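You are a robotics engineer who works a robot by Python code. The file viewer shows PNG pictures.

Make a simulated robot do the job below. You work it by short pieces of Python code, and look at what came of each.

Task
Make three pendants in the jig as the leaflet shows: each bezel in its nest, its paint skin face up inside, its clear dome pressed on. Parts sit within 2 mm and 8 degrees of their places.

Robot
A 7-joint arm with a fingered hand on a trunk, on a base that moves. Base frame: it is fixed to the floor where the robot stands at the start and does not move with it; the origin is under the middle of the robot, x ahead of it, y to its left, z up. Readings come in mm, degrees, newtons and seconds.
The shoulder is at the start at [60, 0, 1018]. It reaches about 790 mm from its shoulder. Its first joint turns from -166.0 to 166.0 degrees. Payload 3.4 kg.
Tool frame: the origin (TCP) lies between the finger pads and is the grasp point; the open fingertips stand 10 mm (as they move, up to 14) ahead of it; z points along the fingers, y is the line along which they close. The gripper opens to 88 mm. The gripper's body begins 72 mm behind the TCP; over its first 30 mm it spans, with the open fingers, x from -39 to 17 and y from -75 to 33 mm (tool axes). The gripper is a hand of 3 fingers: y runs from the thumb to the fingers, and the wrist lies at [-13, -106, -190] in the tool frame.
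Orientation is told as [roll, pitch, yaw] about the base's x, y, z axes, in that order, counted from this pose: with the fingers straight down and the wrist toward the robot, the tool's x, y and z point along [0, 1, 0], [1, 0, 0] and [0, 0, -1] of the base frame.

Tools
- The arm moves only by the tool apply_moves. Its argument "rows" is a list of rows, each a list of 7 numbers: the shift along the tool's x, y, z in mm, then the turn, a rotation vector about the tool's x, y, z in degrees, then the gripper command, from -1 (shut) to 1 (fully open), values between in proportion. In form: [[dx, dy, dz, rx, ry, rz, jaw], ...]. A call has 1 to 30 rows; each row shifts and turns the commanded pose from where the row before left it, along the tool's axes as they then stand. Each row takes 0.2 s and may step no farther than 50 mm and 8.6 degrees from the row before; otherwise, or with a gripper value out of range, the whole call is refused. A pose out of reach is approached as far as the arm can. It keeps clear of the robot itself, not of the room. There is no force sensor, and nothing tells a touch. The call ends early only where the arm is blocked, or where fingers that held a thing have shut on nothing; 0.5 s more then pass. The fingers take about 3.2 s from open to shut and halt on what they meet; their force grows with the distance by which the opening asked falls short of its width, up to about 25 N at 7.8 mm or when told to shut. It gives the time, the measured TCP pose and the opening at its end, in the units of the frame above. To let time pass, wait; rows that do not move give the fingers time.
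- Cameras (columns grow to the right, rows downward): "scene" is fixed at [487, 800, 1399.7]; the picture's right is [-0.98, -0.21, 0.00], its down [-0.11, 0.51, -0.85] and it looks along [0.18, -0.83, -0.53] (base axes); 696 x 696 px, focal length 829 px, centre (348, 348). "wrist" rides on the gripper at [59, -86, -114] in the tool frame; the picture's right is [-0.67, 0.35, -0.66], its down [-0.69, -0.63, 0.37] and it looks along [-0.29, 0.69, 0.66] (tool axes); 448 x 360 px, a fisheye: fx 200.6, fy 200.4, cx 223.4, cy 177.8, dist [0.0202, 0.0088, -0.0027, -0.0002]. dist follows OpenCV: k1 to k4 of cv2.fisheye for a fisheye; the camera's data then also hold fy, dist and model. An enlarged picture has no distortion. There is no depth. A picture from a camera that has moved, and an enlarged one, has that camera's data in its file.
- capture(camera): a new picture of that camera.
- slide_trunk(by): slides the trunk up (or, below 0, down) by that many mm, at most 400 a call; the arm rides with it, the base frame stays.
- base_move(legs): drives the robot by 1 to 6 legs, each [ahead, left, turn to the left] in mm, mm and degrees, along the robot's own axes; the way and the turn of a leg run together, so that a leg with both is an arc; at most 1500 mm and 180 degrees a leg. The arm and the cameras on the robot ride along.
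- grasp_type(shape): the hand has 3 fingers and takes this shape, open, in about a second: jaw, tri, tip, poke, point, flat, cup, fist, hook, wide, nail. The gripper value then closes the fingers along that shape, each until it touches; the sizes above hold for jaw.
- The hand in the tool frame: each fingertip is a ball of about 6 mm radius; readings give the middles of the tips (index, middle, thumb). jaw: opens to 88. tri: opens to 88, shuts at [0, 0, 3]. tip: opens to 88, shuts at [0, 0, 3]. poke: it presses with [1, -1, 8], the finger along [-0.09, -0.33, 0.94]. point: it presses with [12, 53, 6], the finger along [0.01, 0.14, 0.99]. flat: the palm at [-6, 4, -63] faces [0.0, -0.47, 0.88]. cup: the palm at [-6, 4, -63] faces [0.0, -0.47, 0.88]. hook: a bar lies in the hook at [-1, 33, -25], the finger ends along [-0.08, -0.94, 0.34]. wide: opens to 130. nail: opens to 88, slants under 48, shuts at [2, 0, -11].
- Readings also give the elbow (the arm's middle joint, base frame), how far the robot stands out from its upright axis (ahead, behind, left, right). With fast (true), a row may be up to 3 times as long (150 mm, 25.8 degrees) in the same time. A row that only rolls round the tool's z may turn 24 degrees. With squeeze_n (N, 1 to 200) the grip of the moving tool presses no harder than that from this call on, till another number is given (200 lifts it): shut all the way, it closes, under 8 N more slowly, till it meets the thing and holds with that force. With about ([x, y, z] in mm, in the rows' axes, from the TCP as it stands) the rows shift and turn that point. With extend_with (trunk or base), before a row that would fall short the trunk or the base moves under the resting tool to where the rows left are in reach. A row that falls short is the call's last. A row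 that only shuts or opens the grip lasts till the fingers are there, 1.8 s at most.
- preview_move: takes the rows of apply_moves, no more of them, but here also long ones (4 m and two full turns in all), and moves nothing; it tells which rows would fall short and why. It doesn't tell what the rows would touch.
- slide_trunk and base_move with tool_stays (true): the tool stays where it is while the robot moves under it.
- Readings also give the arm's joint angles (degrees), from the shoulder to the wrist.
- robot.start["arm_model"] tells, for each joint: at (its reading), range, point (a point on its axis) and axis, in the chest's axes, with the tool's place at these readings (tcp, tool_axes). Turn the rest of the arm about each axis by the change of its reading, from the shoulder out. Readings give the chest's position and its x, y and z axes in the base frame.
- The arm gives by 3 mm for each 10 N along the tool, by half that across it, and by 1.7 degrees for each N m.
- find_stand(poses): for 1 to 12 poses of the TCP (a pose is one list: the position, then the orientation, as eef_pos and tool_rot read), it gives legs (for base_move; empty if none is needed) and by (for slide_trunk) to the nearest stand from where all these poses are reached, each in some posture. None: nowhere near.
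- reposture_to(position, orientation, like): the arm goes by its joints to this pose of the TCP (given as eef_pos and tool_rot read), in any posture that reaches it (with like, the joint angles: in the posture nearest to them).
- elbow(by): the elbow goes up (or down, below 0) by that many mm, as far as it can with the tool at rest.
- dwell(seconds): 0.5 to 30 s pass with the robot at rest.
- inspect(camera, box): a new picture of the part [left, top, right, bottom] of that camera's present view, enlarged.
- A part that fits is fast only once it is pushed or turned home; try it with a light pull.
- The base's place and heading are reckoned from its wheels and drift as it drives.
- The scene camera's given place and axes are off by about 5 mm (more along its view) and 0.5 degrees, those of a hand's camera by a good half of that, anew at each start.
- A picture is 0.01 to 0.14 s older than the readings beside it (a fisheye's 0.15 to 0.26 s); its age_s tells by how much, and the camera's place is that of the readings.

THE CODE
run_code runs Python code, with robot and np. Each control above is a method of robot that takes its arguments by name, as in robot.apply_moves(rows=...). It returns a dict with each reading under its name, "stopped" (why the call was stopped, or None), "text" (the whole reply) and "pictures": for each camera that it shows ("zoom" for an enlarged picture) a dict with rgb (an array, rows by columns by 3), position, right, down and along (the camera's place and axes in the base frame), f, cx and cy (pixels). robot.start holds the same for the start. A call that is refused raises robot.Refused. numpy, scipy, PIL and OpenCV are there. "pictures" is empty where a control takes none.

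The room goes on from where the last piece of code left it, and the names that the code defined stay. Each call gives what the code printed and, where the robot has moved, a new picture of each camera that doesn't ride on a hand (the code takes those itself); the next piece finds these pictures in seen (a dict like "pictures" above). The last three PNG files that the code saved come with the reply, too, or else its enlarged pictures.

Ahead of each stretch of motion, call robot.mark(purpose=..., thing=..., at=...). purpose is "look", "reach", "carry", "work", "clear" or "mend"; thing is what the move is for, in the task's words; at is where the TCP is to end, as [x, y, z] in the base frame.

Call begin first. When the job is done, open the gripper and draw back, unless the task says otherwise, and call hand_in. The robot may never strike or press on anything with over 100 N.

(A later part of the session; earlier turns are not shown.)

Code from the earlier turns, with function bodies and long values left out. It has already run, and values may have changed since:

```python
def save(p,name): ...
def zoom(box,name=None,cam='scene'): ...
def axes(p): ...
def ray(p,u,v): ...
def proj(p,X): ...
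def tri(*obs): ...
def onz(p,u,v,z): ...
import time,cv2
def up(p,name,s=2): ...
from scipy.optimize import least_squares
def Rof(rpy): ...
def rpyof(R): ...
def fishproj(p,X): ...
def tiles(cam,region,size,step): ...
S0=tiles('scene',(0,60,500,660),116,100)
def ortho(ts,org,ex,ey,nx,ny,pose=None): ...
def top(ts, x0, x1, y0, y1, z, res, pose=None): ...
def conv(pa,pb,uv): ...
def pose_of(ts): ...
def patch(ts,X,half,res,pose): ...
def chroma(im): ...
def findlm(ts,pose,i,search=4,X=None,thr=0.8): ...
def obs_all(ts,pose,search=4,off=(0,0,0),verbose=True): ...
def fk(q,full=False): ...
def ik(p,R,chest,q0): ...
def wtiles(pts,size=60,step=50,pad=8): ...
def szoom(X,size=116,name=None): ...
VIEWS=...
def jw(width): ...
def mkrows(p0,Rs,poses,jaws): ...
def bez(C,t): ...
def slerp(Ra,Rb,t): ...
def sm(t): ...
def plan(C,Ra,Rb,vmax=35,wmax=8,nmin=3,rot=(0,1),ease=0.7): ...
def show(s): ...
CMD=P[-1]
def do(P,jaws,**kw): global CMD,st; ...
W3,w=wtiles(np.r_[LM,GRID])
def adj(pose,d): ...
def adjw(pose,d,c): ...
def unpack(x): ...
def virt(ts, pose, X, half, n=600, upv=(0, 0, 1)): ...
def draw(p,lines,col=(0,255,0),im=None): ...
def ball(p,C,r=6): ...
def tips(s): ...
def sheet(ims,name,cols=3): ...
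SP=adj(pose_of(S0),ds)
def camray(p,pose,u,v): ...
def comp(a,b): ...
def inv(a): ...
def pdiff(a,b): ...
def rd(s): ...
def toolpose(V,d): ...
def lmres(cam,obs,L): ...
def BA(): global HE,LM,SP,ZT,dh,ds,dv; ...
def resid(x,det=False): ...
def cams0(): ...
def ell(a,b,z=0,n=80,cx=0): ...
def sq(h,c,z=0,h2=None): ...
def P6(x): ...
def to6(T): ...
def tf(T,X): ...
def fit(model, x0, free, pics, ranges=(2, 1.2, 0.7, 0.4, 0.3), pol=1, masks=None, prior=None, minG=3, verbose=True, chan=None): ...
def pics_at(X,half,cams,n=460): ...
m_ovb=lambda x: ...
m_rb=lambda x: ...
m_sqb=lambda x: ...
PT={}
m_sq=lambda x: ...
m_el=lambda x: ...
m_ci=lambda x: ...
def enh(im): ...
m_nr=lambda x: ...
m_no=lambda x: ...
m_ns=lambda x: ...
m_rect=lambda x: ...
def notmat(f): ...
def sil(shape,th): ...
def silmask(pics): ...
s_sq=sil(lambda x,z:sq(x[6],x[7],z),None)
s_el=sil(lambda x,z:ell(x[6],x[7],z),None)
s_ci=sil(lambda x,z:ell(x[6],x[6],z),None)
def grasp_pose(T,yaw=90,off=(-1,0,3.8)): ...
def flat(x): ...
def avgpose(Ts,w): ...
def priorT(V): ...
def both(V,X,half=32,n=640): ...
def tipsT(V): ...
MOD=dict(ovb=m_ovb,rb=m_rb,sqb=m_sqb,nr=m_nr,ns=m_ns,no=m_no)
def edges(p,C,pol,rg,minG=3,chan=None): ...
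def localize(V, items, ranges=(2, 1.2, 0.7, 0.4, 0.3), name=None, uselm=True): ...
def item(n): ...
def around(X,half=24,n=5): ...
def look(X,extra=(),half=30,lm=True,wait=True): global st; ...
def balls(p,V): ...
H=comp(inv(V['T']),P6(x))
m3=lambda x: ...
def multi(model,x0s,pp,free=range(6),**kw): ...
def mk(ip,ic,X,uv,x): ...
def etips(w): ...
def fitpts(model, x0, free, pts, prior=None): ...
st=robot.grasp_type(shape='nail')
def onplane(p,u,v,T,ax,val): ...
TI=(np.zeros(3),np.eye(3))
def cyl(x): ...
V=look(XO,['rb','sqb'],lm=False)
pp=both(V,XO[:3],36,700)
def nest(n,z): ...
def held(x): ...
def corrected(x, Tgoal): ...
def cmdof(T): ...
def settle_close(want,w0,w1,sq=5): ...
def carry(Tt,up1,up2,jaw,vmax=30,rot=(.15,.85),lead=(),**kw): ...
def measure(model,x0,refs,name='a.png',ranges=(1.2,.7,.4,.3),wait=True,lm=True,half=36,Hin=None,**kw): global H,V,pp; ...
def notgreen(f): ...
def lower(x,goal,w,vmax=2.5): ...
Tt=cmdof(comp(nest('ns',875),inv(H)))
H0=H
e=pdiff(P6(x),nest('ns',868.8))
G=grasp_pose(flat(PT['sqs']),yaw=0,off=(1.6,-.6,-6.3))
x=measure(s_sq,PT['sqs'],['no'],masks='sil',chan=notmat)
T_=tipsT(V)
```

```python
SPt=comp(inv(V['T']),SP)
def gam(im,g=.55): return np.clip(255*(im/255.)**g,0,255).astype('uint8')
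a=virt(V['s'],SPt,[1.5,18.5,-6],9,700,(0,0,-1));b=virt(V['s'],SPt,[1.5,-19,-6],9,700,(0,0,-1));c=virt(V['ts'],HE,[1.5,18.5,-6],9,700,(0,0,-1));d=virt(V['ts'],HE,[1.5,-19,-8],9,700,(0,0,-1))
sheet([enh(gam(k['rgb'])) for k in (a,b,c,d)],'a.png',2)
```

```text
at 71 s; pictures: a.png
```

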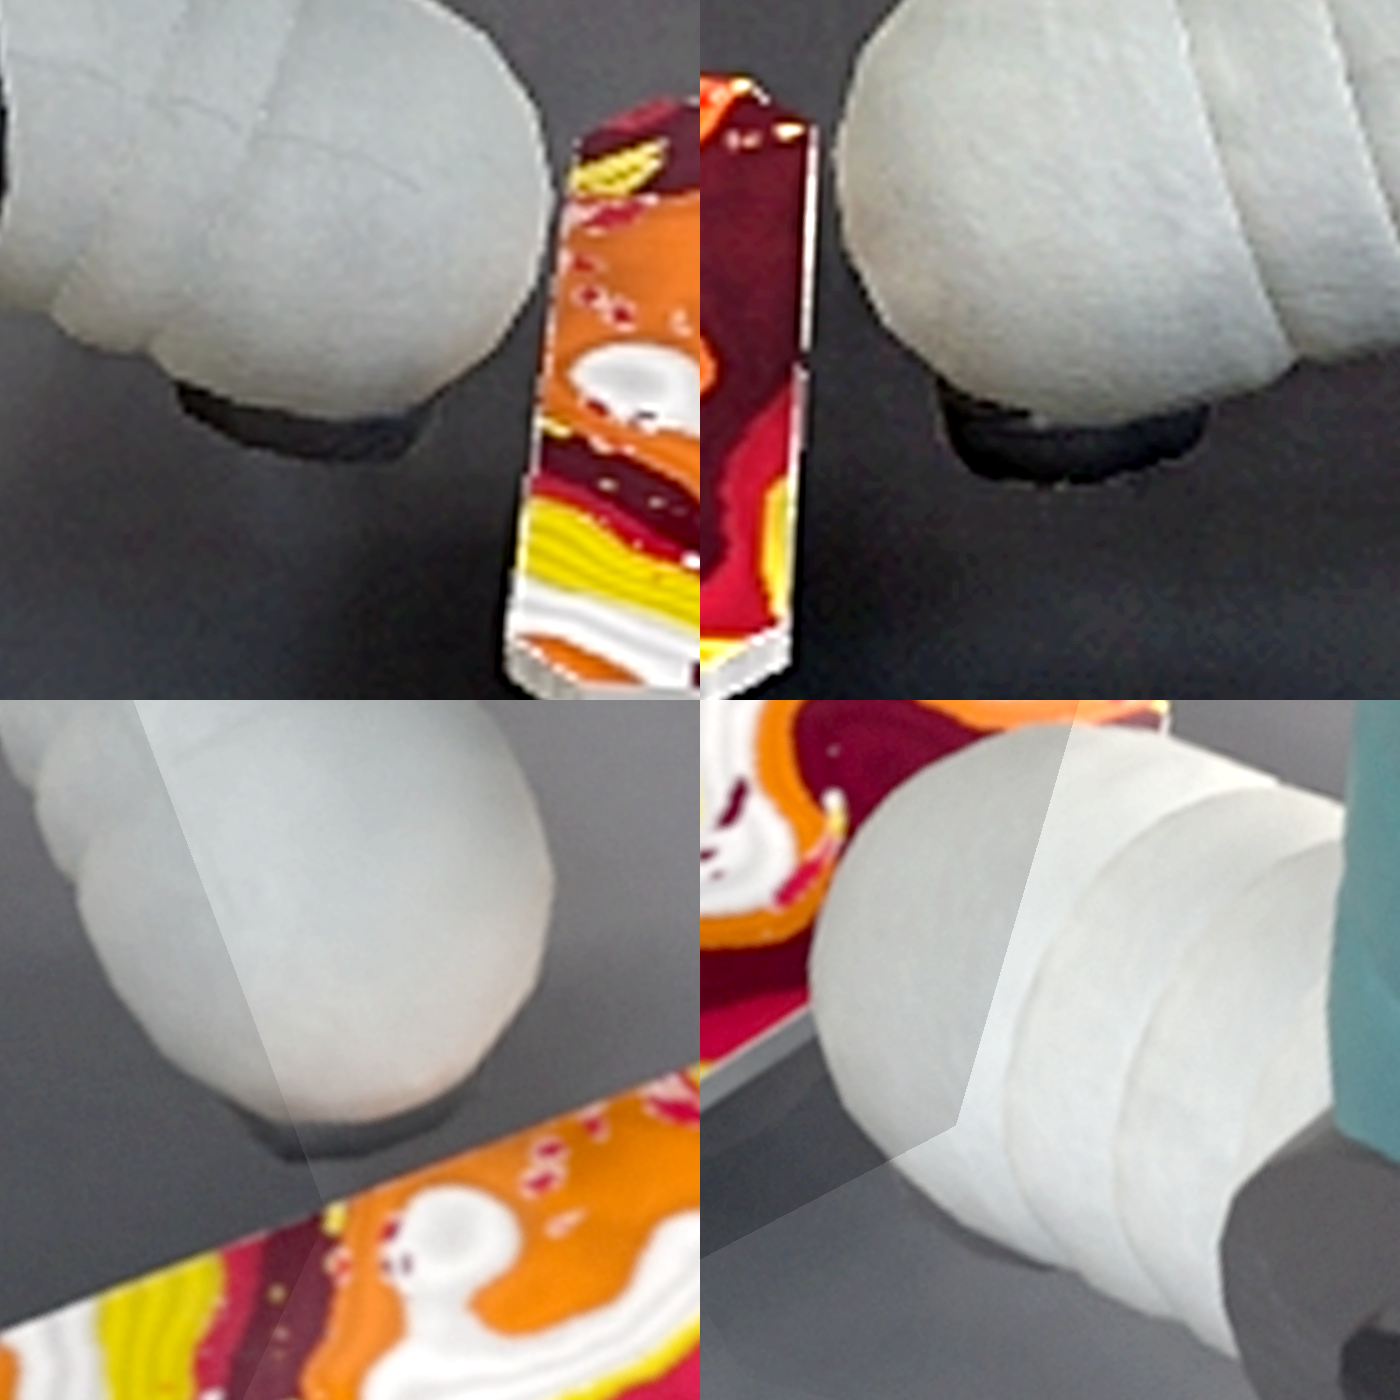

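```python
print('idx nail corner',tri((a,402,457),(c,288,461)))
def circ(q):
    q=np.array(q,float);A=np.c_[2*q,np.ones(len(q))];s=np.linalg.lstsq(A,(q**2).sum(1),rcond=None)[0];return s[0],s[1],np.sqrt(s[2]+s[0]**2+s[1]**2)/38.9
ca=circ([(425,0),(490,42),(537,120),(552,200),(541,272),(503,335),(440,392),(350,418)]);cb=circ([(205,0),(162,50),(139,150),(148,240),(185,325),(240,380),(310,412),(385,424)])
cc=circ([(500,0),(540,100),(554,190),(535,275),(478,365),(390,412),(300,421),(230,400),(160,340),(100,240)]);cd=circ([(350,25),(250,55),(170,120),(120,200),(110,290),(142,400),(195,465),(260,525)])
print(ca,cb,cc,cd)
print('idx',tri((a,*ca[:2]),(c,*cc[:2])),'thumb',tri((b,*cb[:2]),(d,*cd[:2])))
for xx in (3.5,4.5,5.5): print(xx,'idx bottom',onplane(a,402,457,TI,0,xx),onplane(a,330,462,TI,0,xx),'top',onplane(a,432,405,TI,0,xx),'| thumb bottom',onplane(b,272,472,TI,0,xx),onplane(b,350,484,TI,0,xx),'top',onplane(b,243,400,TI,0,xx))
print([onplane(c,*q,TI,1,16.3) for q in ((288,461),(420,440),(250,425),(470,385))])
```

```text
idx nail corner (array([ 4.17, 16.94, -4.6 ]), [0.004291446168615268, 0.004291446168633123])
(np.float64(332.14585708115476), np.float64(198.58684986448847), np.float64(5.663454421144729)) (np.float64(388.38503080137144), np.float64(172.04250307123328), np.float64(6.501486567939988)) (np.float64(325.23703011136024), np.float64(179.60946934343974), np.float64(6.086978341884986)) (np.float64(370.75166597648274), np.float64(283.4713874512906), np.float64(6.674342036697847))
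idx (array([  1.97,  19.03, -11.31]), [0.2414509930578268, 0.24145099305780596]) thumb (array([  1.67, -19.99, -11.72]), [0.003168630897246854, 0.0031686308972236417])
3.5 idx bottom [ 3.5  17.   -4.13] [ 3.5  18.85 -3.86] top [ 3.5  16.23 -5.81] | thumb bottom [  3.5  -17.06  -3.53] [  3.5  -19.06  -3.19] top [  3.5  -16.31  -5.78]
4.5 idx bottom [ 4.5  16.92 -4.84] [ 4.5  18.77 -4.57] top [ 4.5  16.15 -6.52] | thumb bottom [  4.5  -17.09  -4.24] [  4.5  -19.1   -3.91] top [  4.5  -16.35  -6.49]
5.5 idx bottom [ 5.5  16.84 -5.55] [ 5.5  18.69 -5.29] top [ 5.5  16.07 -7.23] | thumb bottom [  5.5  -17.13  -4.95] [  5.5  -19.13  -4.62] top [  5.5  -16.39  -7.2 ]
[array([ 4.51, 16.3 , -5.29]), array([ 0.65, 16.3 , -4.25]), array([ 5.58, 16.3 , -7.04]), array([-0.81, 16.3 , -5.53])]
at 71 s; pictures: none, as the robot has not moved
```

```python
H=comp(inv(V['T']),P6(PT['sqs']));print(H[0])
settle_close([2.0,-.3,-6.5],27,13,2)
x=measure(s_sq,PT['sqs'],['no'],masks='sil',chan=notmat,ranges=(2,1.2,.7,.4,.3))
def nails(name='b.png',w=17):
    SPt=comp(inv(V['T']),SP)
    sheet([enh(gam(k['rgb'])) for k in (virt(V['s'],SPt,[1.5,w,-6],10,460,(0,0,-1)),virt(V['s'],SPt,[1.5,-w,-6],10,460,(0,0,-1)),virt(V['ts'],HE,[1.5,w,-6],10,460,(0,0,-1)))],name,3)
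nails()
```

```text
[ 3.05  0.45 -6.3 ]
{'stopped': None, 'time': 71.9, 'eef_pos': [709.3, 80.3, 860.6], 'tool_rot': [0.2, 0.2, 14.1], 'width': 20.5, 'fingertips': [[2.5, 15.6, -9.7], [-6.5, -2.9, -42.4], [2.5, -18.4, -10.5]], 'joint angles': [-13.0, 15.6, -19.7, 123.9, 71.8, 17.0, -84.1]}
cmd [709.69  80.5  859.86] [-0.    0.   14.04]
{'stopped': None, 'time': 72.4, 'eef_pos': [709.4, 80.3, 860.6], 'tool_rot': [0.2, 0.1, 14.1], 'width': 20.3, 'fingertips': [[2.5, 15.6, -9.7], [-7.2, -2.8, -43.8], [2.5, -18.4, -10.5]], 'joint angles': [-13.0, 15.6, -19.7, 123.9, 71.8, 17.0, -84.0]}
true-cmd [-0.41 -1.72  1.13  0.08  0.19  0.14] read-cmd [-0.06 -0.64  0.83  0.14  0.15  0.05] med 0.022 [56, 50] [0, 1, 2, 3, 4, 5, 6, 8, 13, 14, 15, 16]
[707.46  81.21 868.17   2.03   2.32  13.13  13.22   2.14   1.2 ] med 0.061 n 133
in tool [ 2.81 -1.19 -7.18] [-2.41 -1.58  1.04] tips in part [ 16.72   0.1    2.99 -17.28  -0.49   2.85]
at 72 s; pictures: scene, a.png, b.png
```

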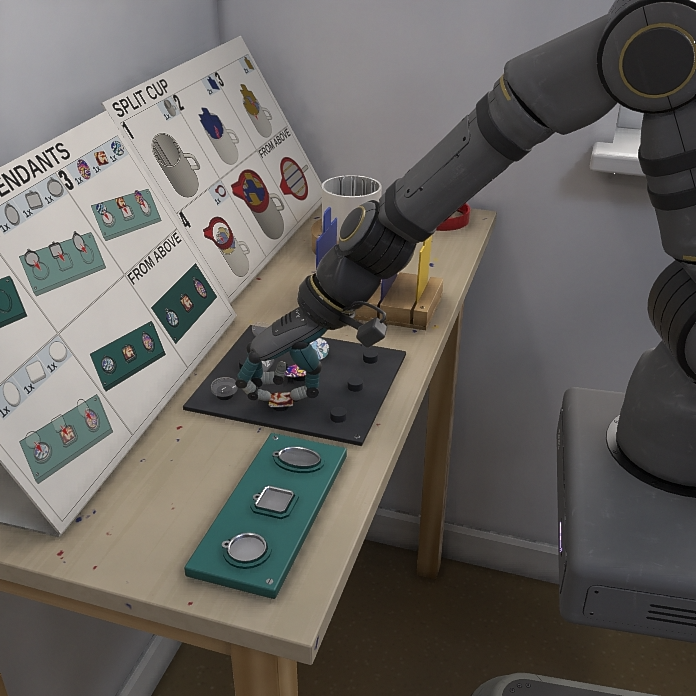

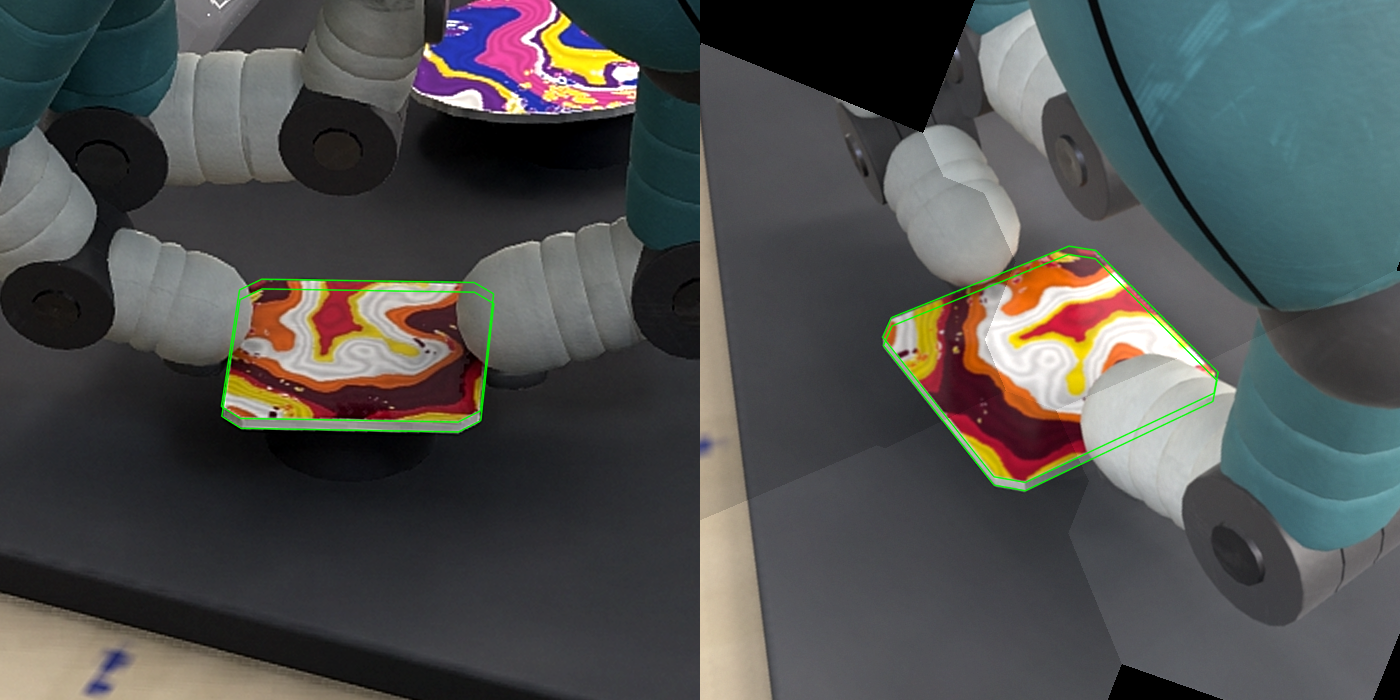

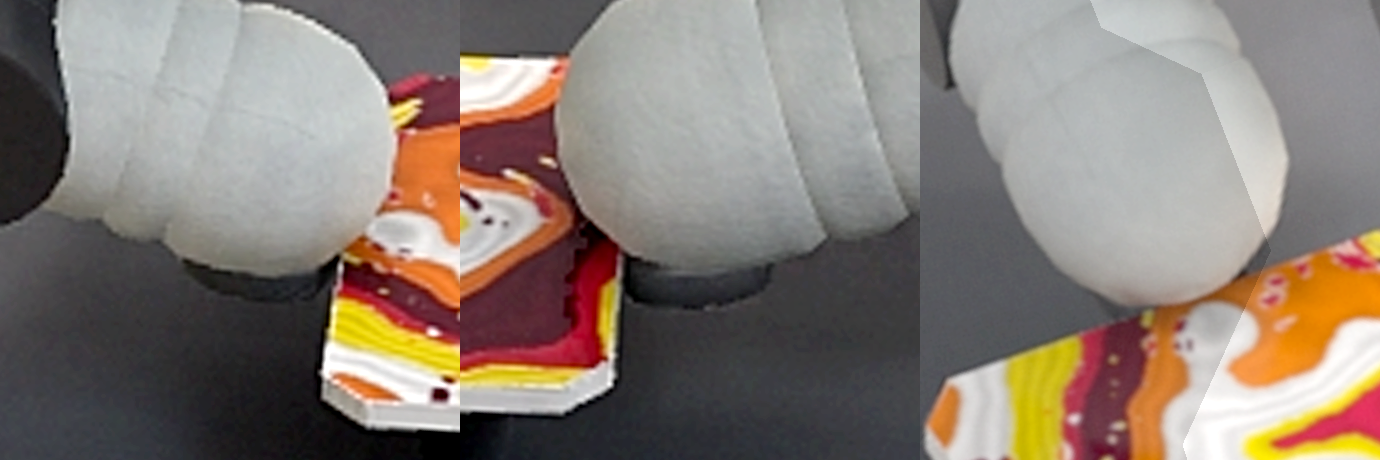

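```python
SR=0.12
def plane_img(ts,pose,T,half=22):
    n=int(round(2*half/SR))+1;return ortho(ts,tf(T,[half,half,0]),-T[1][:,1]*SR,-T[1][:,0]*SR,n,n,pose)
def feat(im):
    f=cv2.GaussianBlur(im.astype('float32'),(0,0),1.3);return f
SK={}
def mktpl(n,ts,pose,inside):
    im=plane_img(ts,pose,P6(PT[n]));g=np.arange(-18,18.1,2.5)
    SK[n]=(feat(im),[(a,b) for a in g for b in g if all(inside(a+i,b+j) for i in(-2.7,2.7) for j in (-2.7,2.7))],im)
mktpl('sqs',W3,VIEWS[3]['pose'],lambda a,b:max(abs(a),abs(b))<13.1)
mktpl('ovs',W3,VIEWS[3]['pose'],lambda a,b:(a/20)**2+(b/12.4)**2<1)
mktpl('rs',S0,SP,lambda a,b:np.hypot(a,b)<14.9)
def skinfit(n,x0,cams,searches=(3,1.5,.8),thr=.85,free=range(6),verbose=True):
    x=np.array(x0,float);tp,pts,_=SK[n];h=20;free=list(free)
    for sr in searches:
        T=P6(x);obs=[];m=int(sr/SR)
        for k,(ts,po) in enumerate(cams):
            im=np.pad(feat(plane_img(ts,po,T)),((40,40),(40,40),(0,0)))
            for a,b in pts:
                i=int(round((22-a)/SR));j=int(round((22-b)/SR));a=22-i*SR;b=22-j*SR
                t=tp[i-h:i+h+1,j-h:j+h+1]
                if t.std((0,1)).max()<12: continue
                r=cv2.matchTemplate(im[i+40-h-m:i+41+h+m,j+40-h-m:j+41+h+m],t,cv2.TM_CCOEFF_NORMED);_,mx,_,(u,v)=cv2.minMaxLoc(r)
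                if mx<thr or u in(0,2*m) or v in(0,2*m): continue
                du=.5*(r[v,u-1]-r[v,u+1])/(r[v,u-1]-2*mx+r[v,u+1]);dv=.5*(r[v-1,u]-r[v+1,u])/(r[v-1,u]-2*mx+r[v+1,u])
                X=tf(T,[a-(v+dv-m)*SR,b-(u+du-m)*SR,0]);d=X-po[0];obs.append(([a,b,0],po[0],d/np.linalg.norm(d),k))
        if len(obs)<5: print('skin not found',len(obs));return x
        A,O,D,K=[np.array([o[i] for o in obs]) for i in range(4)]
        def f(y):
            xx=x.copy();xx[free]=y;return np.cross(tf(P6(xx),A)-O,D).ravel()
        r=least_squares(f,x[free],loss='cauchy',f_scale=.06+sr*.05);x[free]=r.x
    if verbose: print(n,x[:6],'med',np.median(np.abs(r.fun)).round(3),np.bincount(K))
    return x
for n in SK: skinfit(n,PT[n],cams0())
SM=dict(sqs=s_sq,ovs=s_el,rs=s_ci)
def mskin(n,x0,refs,Hin=None,wait=True,name='a.png',relook=True,**kw):
    global V,pp,H
    if relook:
        V=look(x0,refs,wait=wait)
        if wait: show(st)
        localize(V,[item(k) for k in refs])
    if Hin is not None: x0=np.r_[to6(comp(V['T'],Hin)),x0[6:]]
    x=skinfit(n,x0,[(V['s'],SP),(V['ts'],V['pose'])],**kw);H=comp(inv(V['T']),P6(x))
    print('in tool',H[0],rpyof(H[1].T))
    pp=both(V,x[:3],36,700);sheet([draw(p,SM[n](x)[:1],im=enh(p['rgb'])) for p in pp],name,2)
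    return x
x=mskin('sqs',x,['no'],relook=False);H0=H
robot.mark(purpose='carry',thing='square paint skin',at=[671,236,865])
do([(CMD[0]+[0,0,h],CMD[1]) for h in (1.5,4)],jw(13))
x=mskin('sqs',x,['no'],Hin=H0)
```

```text
sqs [708.61  80.74 867.5   -0.03  -0.15  14.06] med 0.018 [63 63 58 63 63]
ovs [702.17  19.17 867.52  -0.01  -0.09  34.28] med 0.023 [74 74 74 71 74]
rs [694.25 -31.8  866.41 -31.55  -1.51   0.06] med 0.034 [64 64 57 64 49]
sqs [707.57  81.37 868.18   1.79   2.01  13.31] med 0.018 [60 53]
in tool [ 2.94 -1.05 -7.19] [-2.1  -1.34  0.86]
{'stopped': None, 'time': 73.3, 'eef_pos': [709.8, 79.2, 864.7], 'tool_rot': [0.2, 0.1, 14.0], 'width': 20.3, 'fingertips': [[2.5, 15.6, -9.7], [-7.2, -2.8, -43.8], [2.5, -18.4, -10.5]], 'joint angles': [-13.8, 14.9, -20.5, 123.9, 69.4, 17.3, -81.6]}
cmd [709.69  80.5  863.86] [-0.    0.   14.04]
{'stopped': None, 'time': 73.8, 'eef_pos': [709.9, 79.2, 864.8], 'tool_rot': [0.2, 0.1, 14.1], 'width': 20.3, 'fingertips': [[2.5, 15.6, -9.7], [-7.2, -2.8, -43.8], [2.5, -18.4, -10.5]], 'joint angles': [-13.8, 14.9, -20.5, 123.9, 69.3, 17.3, -81.5]}
true-cmd [-0.67 -1.69  1.71  0.08  0.19  0.14] read-cmd [ 0.4  -1.13  0.82  0.14  0.15  0.09] med 0.017 [62, 49] [0, 1, 2, 3, 4, 5, 6, 8, 15, 16, 17]
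sqs [707.3   81.41 872.79   1.85   2.02  13.33] med 0.012 [60 54]
in tool [ 2.96 -1.06 -7.21] [-2.16 -1.35  0.84]
at 74 s; pictures: scene, a.png
```

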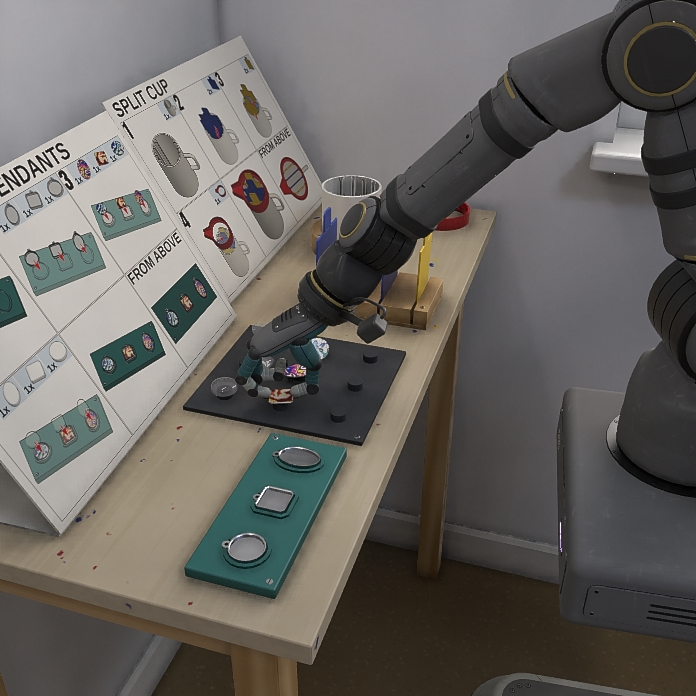

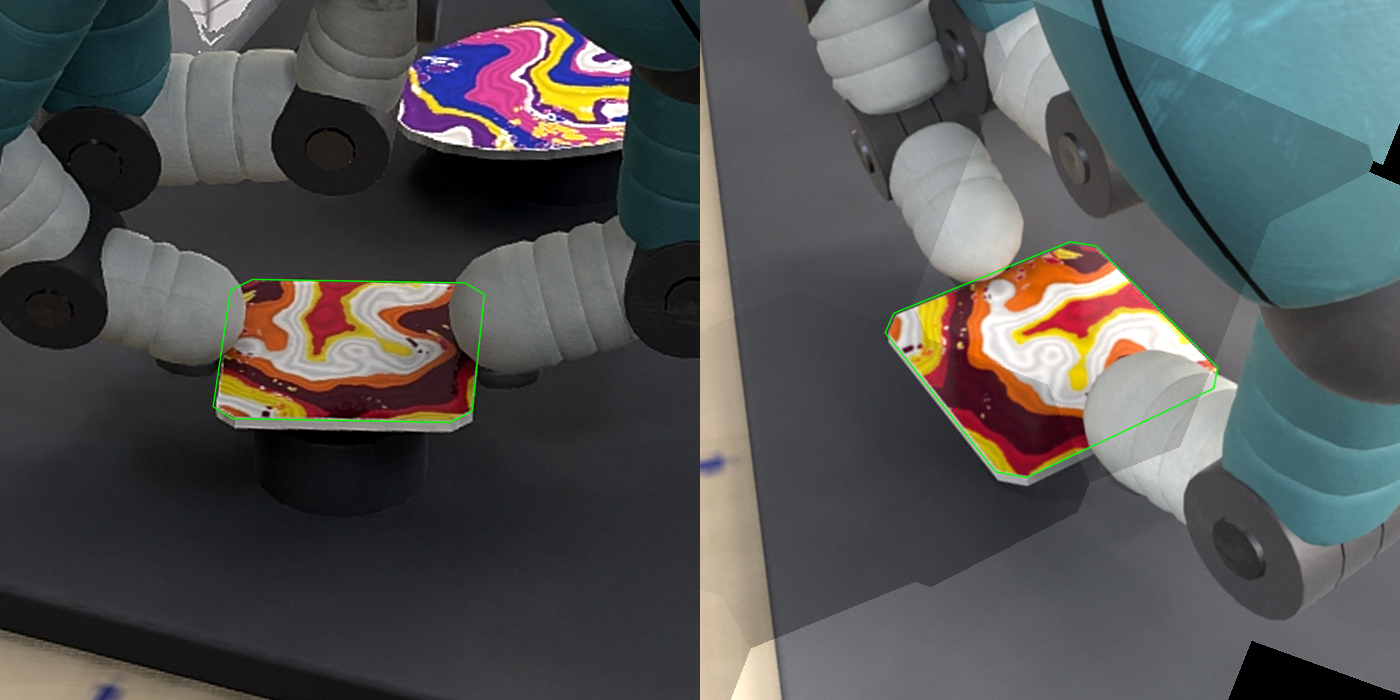

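```python
def over(n,z,dyaw=0): return P6([PT[n][0],PT[n][1],z,0,0,PT[n][5]+dyaw])
def item(n):
    if n in('ovb','rb','sqb'): return (MOD[n](PT[n]),[1,1],notgreen)
    if n in('nr','ns','no'): return (MOD[n](PT[n]),[1,-1],None)
H0=H;OFF=np.array([-.4,-1.6,1.5])
Tt=cmdof(comp(over('sqb',875),inv(H)))
robot.mark(purpose='carry',thing='square paint skin',at=(Tt[0]-[0,0,2]).tolist())
carry(Tt,16,16,jw(13),vmax=30)
x=mskin('sqs',held(x),['ns','nr','rb'],Hin=H0)
print('err',pdiff(P6(x),over('sqb',872.1)))
```

```text
{'stopped': None, 'time': 76.6, 'eef_pos': [669.0, 236.4, 866.5], 'tool_rot': [-2.1, -1.2, -5.2], 'width': 20.3, 'fingertips': [[2.5, 15.6, -9.7], [-7.2, -2.8, -43.8], [2.1, -18.4, -12.1]], 'joint angles': [-95.4, 35.0, -72.2, 124.8, 32.8, 14.4, 10.7]}
cmd [670.92 237.03 866.43] [-2.16 -1.35 -5.32]
{'stopped': None, 'time': 77.1, 'eef_pos': [669.0, 236.3, 866.5], 'tool_rot': [-2.1, -1.1, -5.1], 'width': 20.3, 'fingertips': [[2.5, 15.6, -9.7], [-7.2, -2.8, -43.8], [2.1, -18.4, -12.1]], 'joint angles': [-95.4, 35.0, -72.2, 124.8, 32.8, 14.4, 10.6]}
true-cmd [-1.38 -0.94  0.79  0.08  0.2   0.42] read-cmd [-1.01 -0.06  0.07  0.1   0.22  0.21] med 0.031 [38, 40, 55, 56, 77, 14] [0, 1, 2, 3, 8, 15]
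sqs [668.67 239.23 874.16   0.52   2.05  -7.42] med 0.012 [60 55]
in tool [ 2.8  -1.   -7.06] [-2.44 -3.23  2.52]
err [-0.93  0.46  2.06  0.5   2.06 -1.24]
at 77 s; pictures: scene, a.png
```

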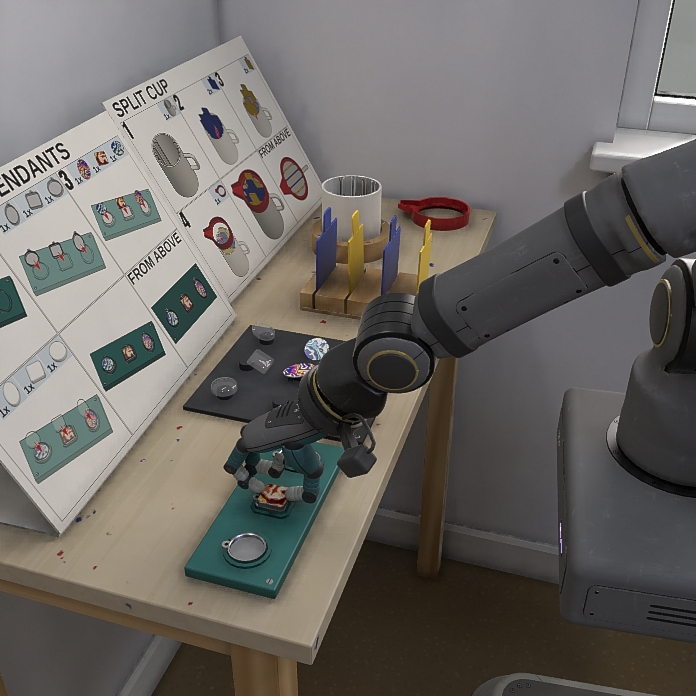

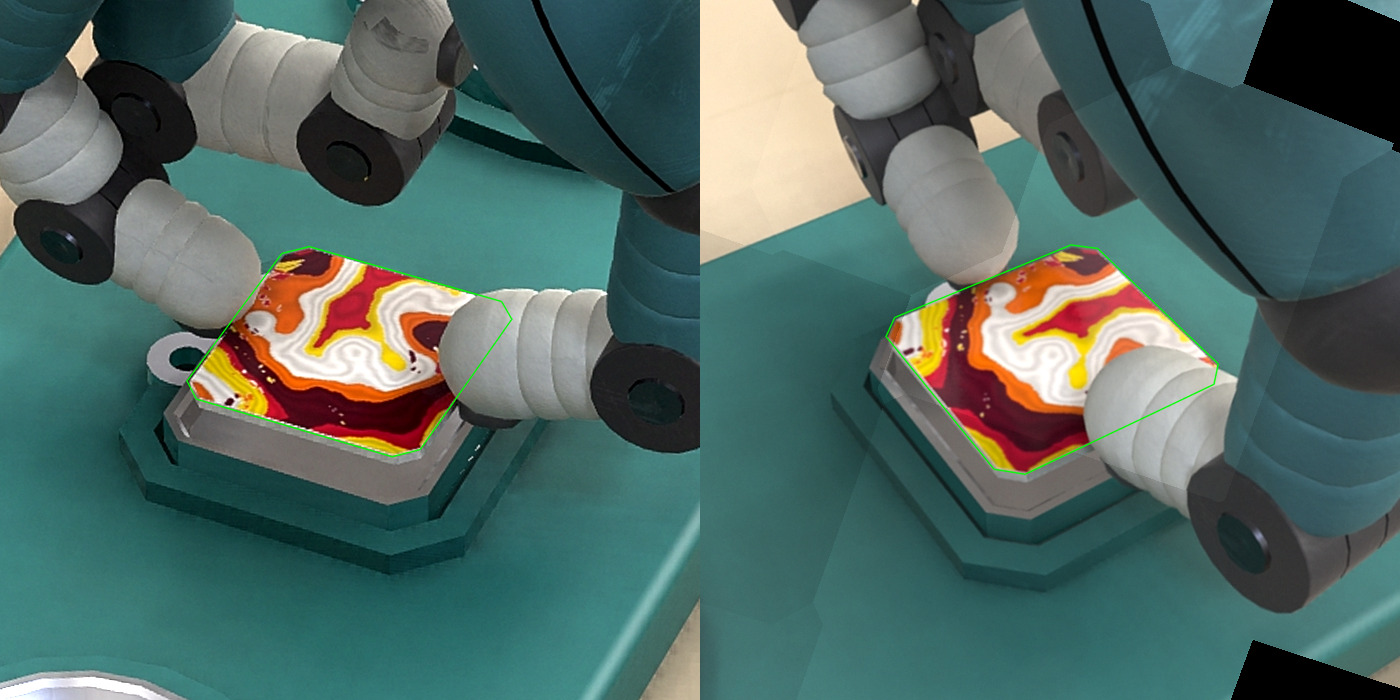

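```python
H0=H
goal=P6([PT['sqb'][0],PT['sqb'][1],872.1,0,1.5,PT['sqb'][5]])
lower(x,goal,13)
x=mskin('sqs',x,['ns','nr','rb'],Hin=H0)
print('err',pdiff(P6(x),over('sqb',872.1)));nails()
```

```text
{'stopped': None, 'time': 77.9, 'eef_pos': [671.6, 236.7, 866.4], 'tool_rot': [-2.5, -1.8, -3.9], 'width': 20.3, 'fingertips': [[2.5, 15.6, -9.7], [-7.2, -2.8, -43.8], [2.1, -18.4, -12.1]], 'joint angles': [-94.6, 34.6, -71.1, 125.2, 32.5, 12.6, 9.6]}
cmd [671.98 236.53 864.41] [-2.6  -1.94 -4.06]
{'stopped': None, 'time': 78.4, 'eef_pos': [671.6, 236.8, 866.3], 'tool_rot': [-2.5, -1.8, -3.9], 'width': 20.3, 'fingertips': [[2.5, 15.6, -9.7], [-7.2, -2.8, -43.8], [2.1, -18.4, -12.1]], 'joint angles': [-94.6, 34.6, -71.1, 125.2, 32.5, 12.6, 9.6]}
true-cmd [-0.68 -1.23  1.21  0.09  0.07  0.29] read-cmd [0.65 0.09 1.1  0.05 0.01 0.16] med 0.034 [43, 39, 50, 55, 77, 14] [0, 1, 2, 3, 8, 11, 15]
sqs [670.49 238.34 872.24  -0.02   1.23  -6.33] med 0.01 [60 54]
in tool [ 2.68 -0.8  -6.77] [-2.41 -3.09  2.55]
err [ 0.89 -0.43  0.14 -0.02  1.23 -0.16]
at 78 s; pictures: scene, a.png, b.png
```

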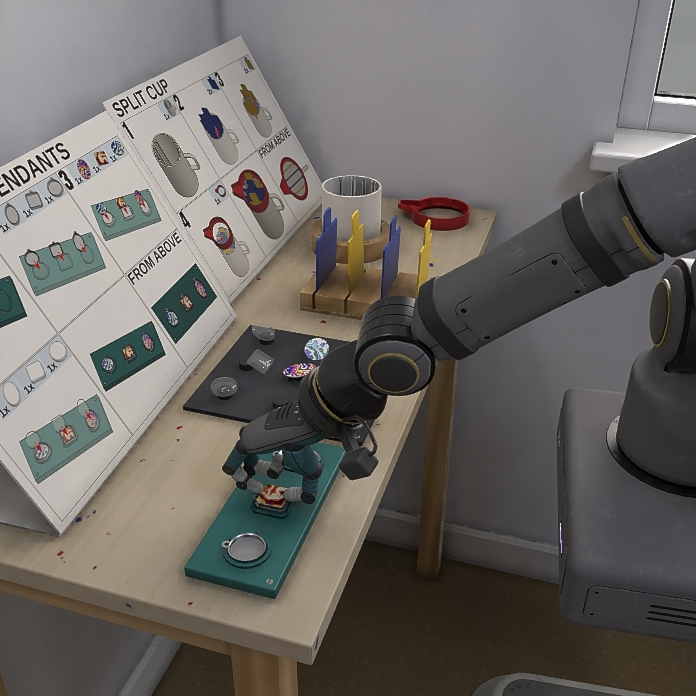

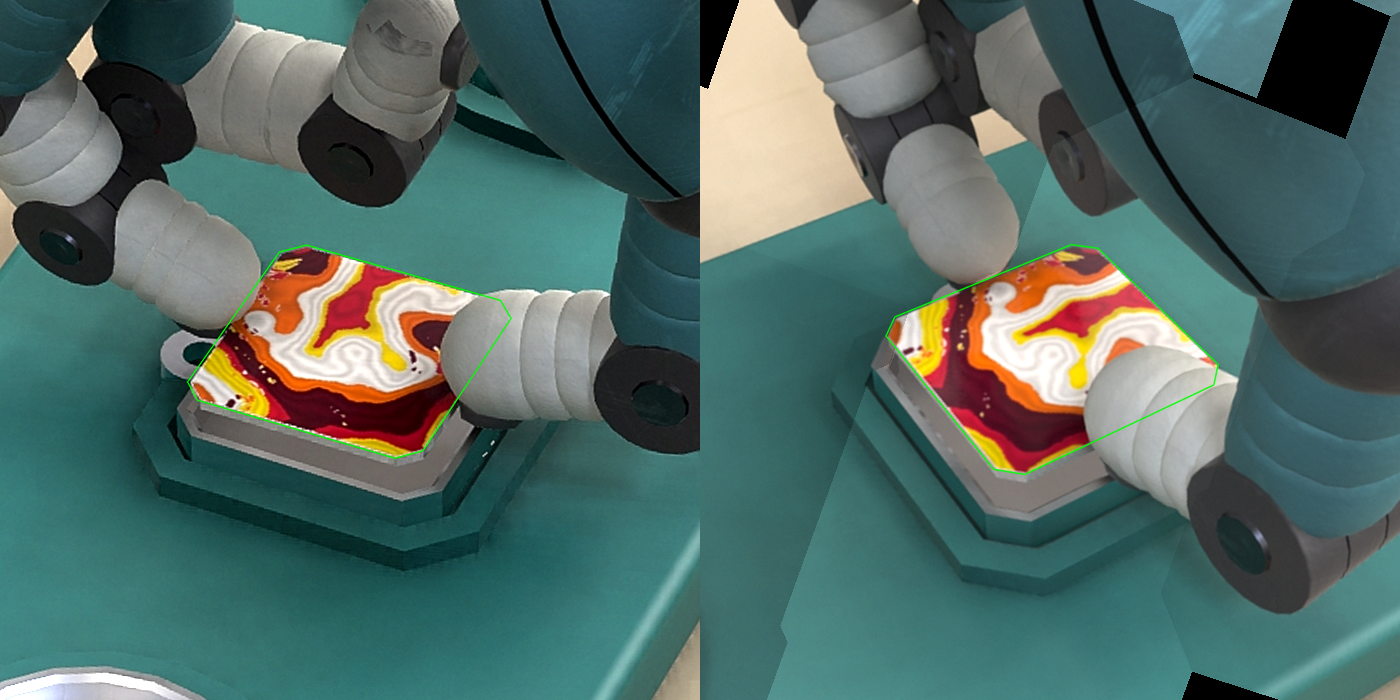

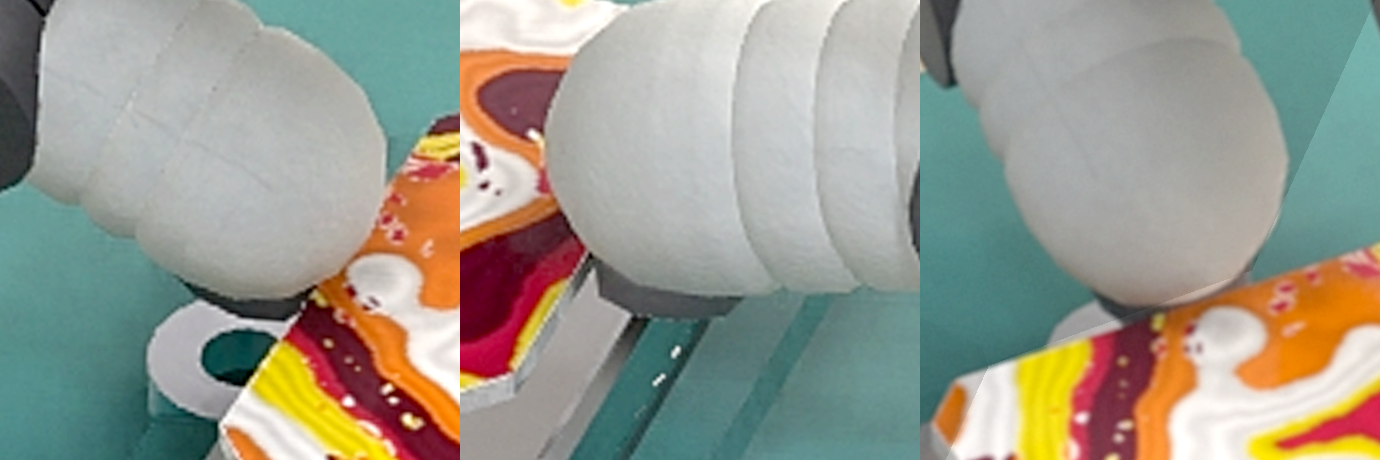

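```python
x=mskin('sqs',x,['ns','nr','rb','sqb'],Hin=H0,wait=False)
xw=skinfit('sqs',x,[(V['ts'],V['pose'])]);print(comp(inv(V['T']),P6(xw))[0])
xb=fit(m_sqb,PT['sqb'],[0,1,5],pp[1:],ranges=(.7,.4,.3),chan=notgreen);xb=fit(m_sqb,PT['sqb'],[0,1,5],pp[:1],ranges=(.7,.4,.3),chan=notgreen)
sheet([draw(p,m_sqb(PT['sqb'])+m_ns(PT['ns']),im=enh(p['rgb'])) for p in both(V,x[:3],24,700)],'a.png',2)
```

```text
true-cmd [-0.66 -1.26  1.19  0.09  0.06  0.29] read-cmd [0.65 0.09 1.1  0.05 0.01 0.16] med 0.032 [43, 41, 52, 55, 77, 14, 35, 4] [0, 1, 2, 3, 8, 11, 15]
sqs [670.51 238.28 872.19  -0.05   1.17  -6.35] med 0.014 [60 55]
in tool [ 2.66 -0.79 -6.74] [-2.39 -3.04  2.58]
sqs [670.2  238.51 872.62  -0.12   1.52  -6.43] med 0.011 [55]
[ 2.85 -1.11 -7.19]
[669.62 238.75 868.9    0.02  -0.08  -6.31  14.99   3.16  17.87   4.26  -3.17] med 0.013 n 42
[669.63 238.8  868.9    0.02  -0.08  -6.12  14.99   3.16  17.87   4.26  -3.17] med 0.017 n 47
at 78 s; pictures: a.png
```

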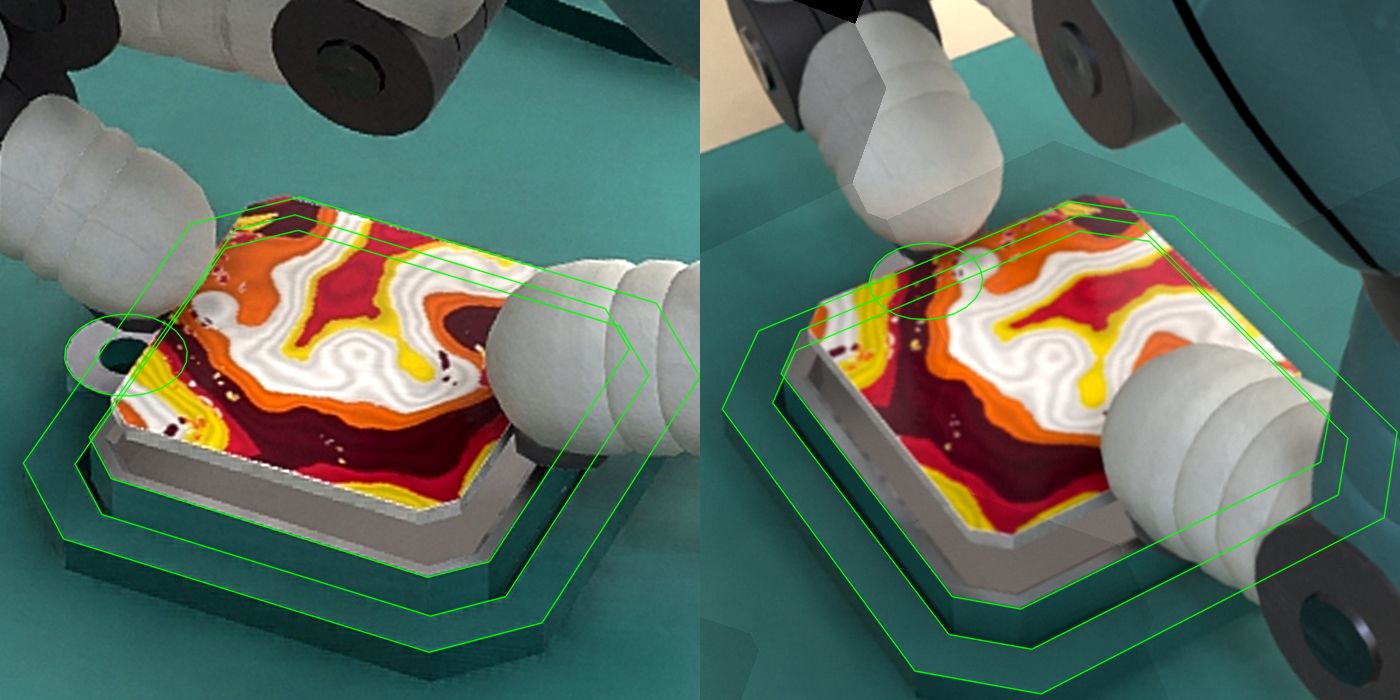

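```python
do([(CMD[0]+[-.6,.25,-.7],CMD[1])],jw(13))
H0=comp(inv(V['T']),P6(xw))
x=mskin('sqs',x,['ns','nr','rb','sqb'],Hin=H0)
xw=skinfit('sqs',x,[(V['ts'],V['pose'])]);print(comp(inv(V['T']),P6(xw))[0])
print('err',pdiff(P6(x),over('sqb',872.1)),pdiff(P6(xw),over('sqb',872.1)))
```

```text
{'stopped': None, 'time': 79.0, 'eef_pos': [671.6, 236.0, 864.4], 'tool_rot': [-2.6, -2.0, -3.9], 'width': 20.3, 'fingertips': [[2.5, 15.6, -9.7], [-7.2, -2.8, -43.8], [2.1, -18.4, -12.1]], 'joint angles': [-94.9, 34.5, -71.3, 125.5, 32.5, 12.5, 9.6]}
cmd [671.38 236.78 863.71] [-2.6  -1.94 -4.06]
{'stopped': None, 'time': 79.5, 'eef_pos': [671.5, 236.0, 864.4], 'tool_rot': [-2.6, -1.9, -3.9], 'width': 20.3, 'fingertips': [[2.5, 15.6, -9.7], [-7.2, -2.8, -43.8], [2.1, -18.4, -12.1]], 'joint angles': [-94.9, 34.5, -71.3, 125.5, 32.5, 12.5, 9.6]}
true-cmd [-1.12 -1.85  1.42  0.07  0.01  0.25] read-cmd [ 0.2  -0.95  1.09  0.06 -0.02  0.15] med 0.028 [30, 37, 48, 56, 77, 14, 33, 5] [0, 1, 2, 3, 8, 15]
sqs [669.25 238.11 872.02  -0.03   1.34  -6.37] med 0.015 [60 55]
in tool [ 2.79 -0.99 -7.06] [-2.41 -3.26  2.55]
sqs [669.32 238.06 871.91  -0.1    1.4   -6.42] med 0.01 [55]
[ 2.76 -0.92 -6.94]
err [-0.35 -0.66 -0.08 -0.03  1.34 -0.2 ] [-0.28 -0.7  -0.19 -0.1   1.4  -0.26]
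at 79 s; pictures: scene, a.png
```

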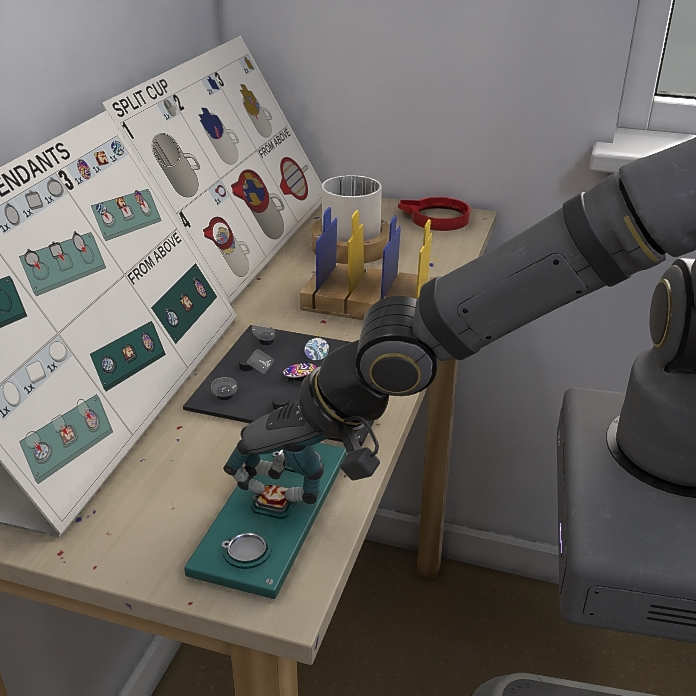

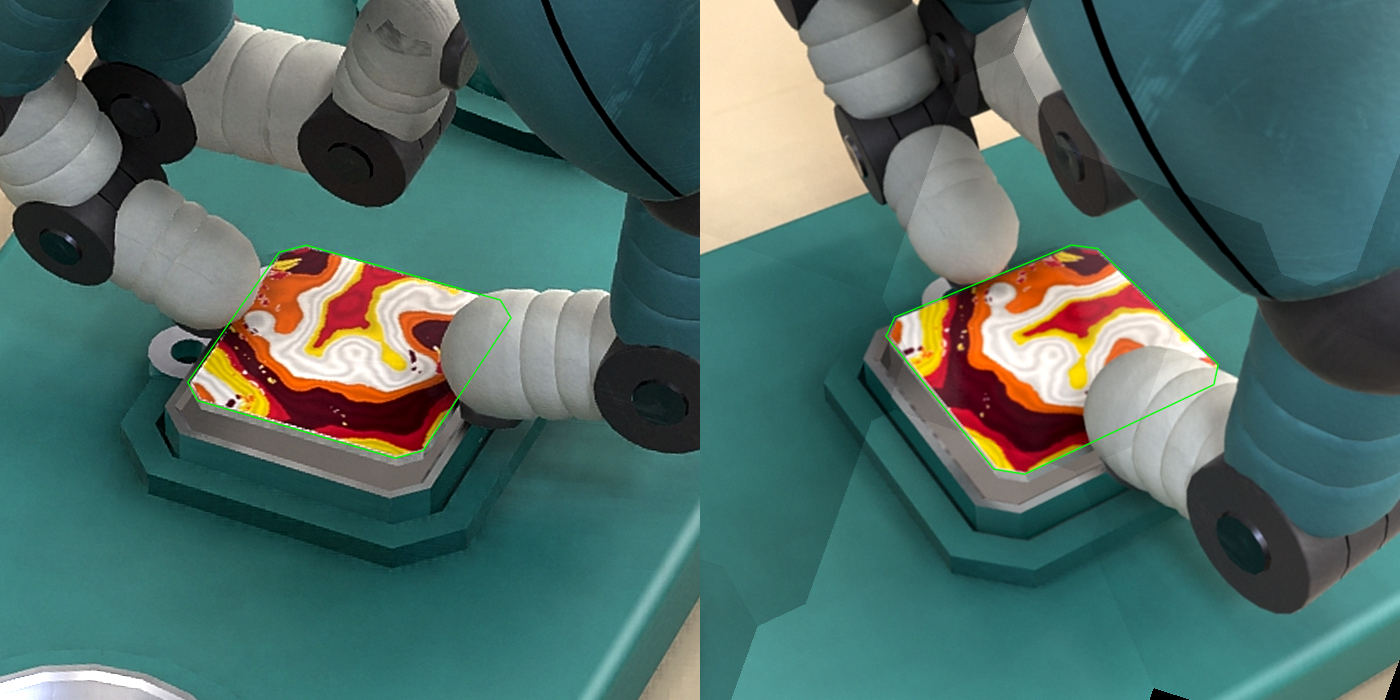

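```python
do([(CMD[0]+[.1,.55,-.1],CMD[1])],jw(13))
x=mskin('sqs',x,['ns','nr','rb','sqb'],Hin=H0,name='b.png')
xw=skinfit('sqs',x,[(V['ts'],V['pose'])]);print(comp(inv(V['T']),P6(xw))[0])
e=(pdiff(P6(x),over('sqb',872.1))+pdiff(P6(xw),over('sqb',872.1)))/2;print('err',e)
if np.abs(e[:2]).max()<.5:
    robot.mark(purpose='clear',thing='square paint skin',at=CMD[0].tolist())
    do([CMD],jw(30))
    x=mskin('sqs',np.r_[to6(over('sqb',866)),x[6:]],['ns','nr','rb','sqb'])
    print('err',pdiff(P6(x),over('sqb',866)))
```

```text
{'stopped': None, 'time': 79.9, 'eef_pos': [670.1, 237.0, 863.5], 'tool_rot': [-2.6, -1.9, -3.9], 'width': 20.3, 'fingertips': [[2.5, 15.6, -9.7], [-7.2, -2.8, -43.8], [2.1, -18.4, -12.1]], 'joint angles': [-94.7, 34.7, -71.1, 125.3, 32.6, 12.6, 9.7]}
cmd [671.48 237.33 863.61] [-2.6  -1.94 -4.06]
{'stopped': None, 'time': 80.4, 'eef_pos': [670.1, 236.9, 863.5], 'tool_rot': [-2.6, -1.9, -3.9], 'width': 20.3, 'fingertips': [[2.5, 15.6, -9.7], [-7.2, -2.8, -43.8], [2.1, -18.4, -12.1]], 'joint angles': [-94.7, 34.7, -71.1, 125.3, 32.6, 12.6, 9.7]}
true-cmd [-0.85 -1.26  1.38  0.1   0.08  0.3 ] read-cmd [-0.08 -0.92  0.59 -0.01 -0.03  0.19] med 0.03 [28, 37, 50, 55, 77, 14, 52, 4] [0, 1, 2, 3, 8, 11, 15]
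sqs [669.79 239.16 871.64  -0.02   1.27  -6.35] med 0.011 [60 55]
in tool [ 2.74 -0.83 -6.81] [-2.4  -3.12  2.58]
sqs [669.56 239.33 871.95  -0.05   1.63  -6.39] med 0.012 [55]
[ 2.88 -1.05 -7.13]
err [ 0.08  0.48 -0.3  -0.04  1.45 -0.2 ]
{'stopped': None, 'time': 81.5, 'eef_pos': [669.9, 236.9, 863.2], 'tool_rot': [-2.6, -1.9, -3.9], 'width': 30.1, 'fingertips': [[1.3, 20.8, -9.9], [-5.6, -2.7, -39.4], [0.7, -21.7, -12.2]], 'joint angles': [-94.7, 34.7, -71.0, 125.4, 32.6, 12.5, 9.8]}
cmd [671.48 237.33 863.61] [-2.6  -1.94 -4.06]
{'stopped': None, 'time': 82.0, 'eef_pos': [669.9, 236.9, 863.2], 'tool_rot': [-2.6, -1.9, -3.9], 'width': 30.0, 'fingertips': [[1.3, 20.8, -9.9], [-5.6, -2.7, -39.4], [0.7, -21.7, -12.2]], 'joint angles': [-94.7, 34.7, -71.0, 125.4, 32.6, 12.5, 9.8]}
true-cmd [-0.99 -1.31  1.01  0.06  0.04  0.28] read-cmd [-0.28 -0.92  0.29 -0.01 -0.03  0.18] med 0.034 [29, 33, 49, 54, 77, 14, 66, 12] [0, 1, 2, 3, 8, 9, 11, 15]
sqs [669.51 238.76 866.05  -0.08  -0.17  -5.91] med 0.011 [57 58]
in tool [ 2.61 -1.11 -1.58] [-2.47 -1.72  2.12]
err [-0.09  0.    0.05 -0.08 -0.17  0.26]
at 82 s; pictures: scene, b.png, a.png
```

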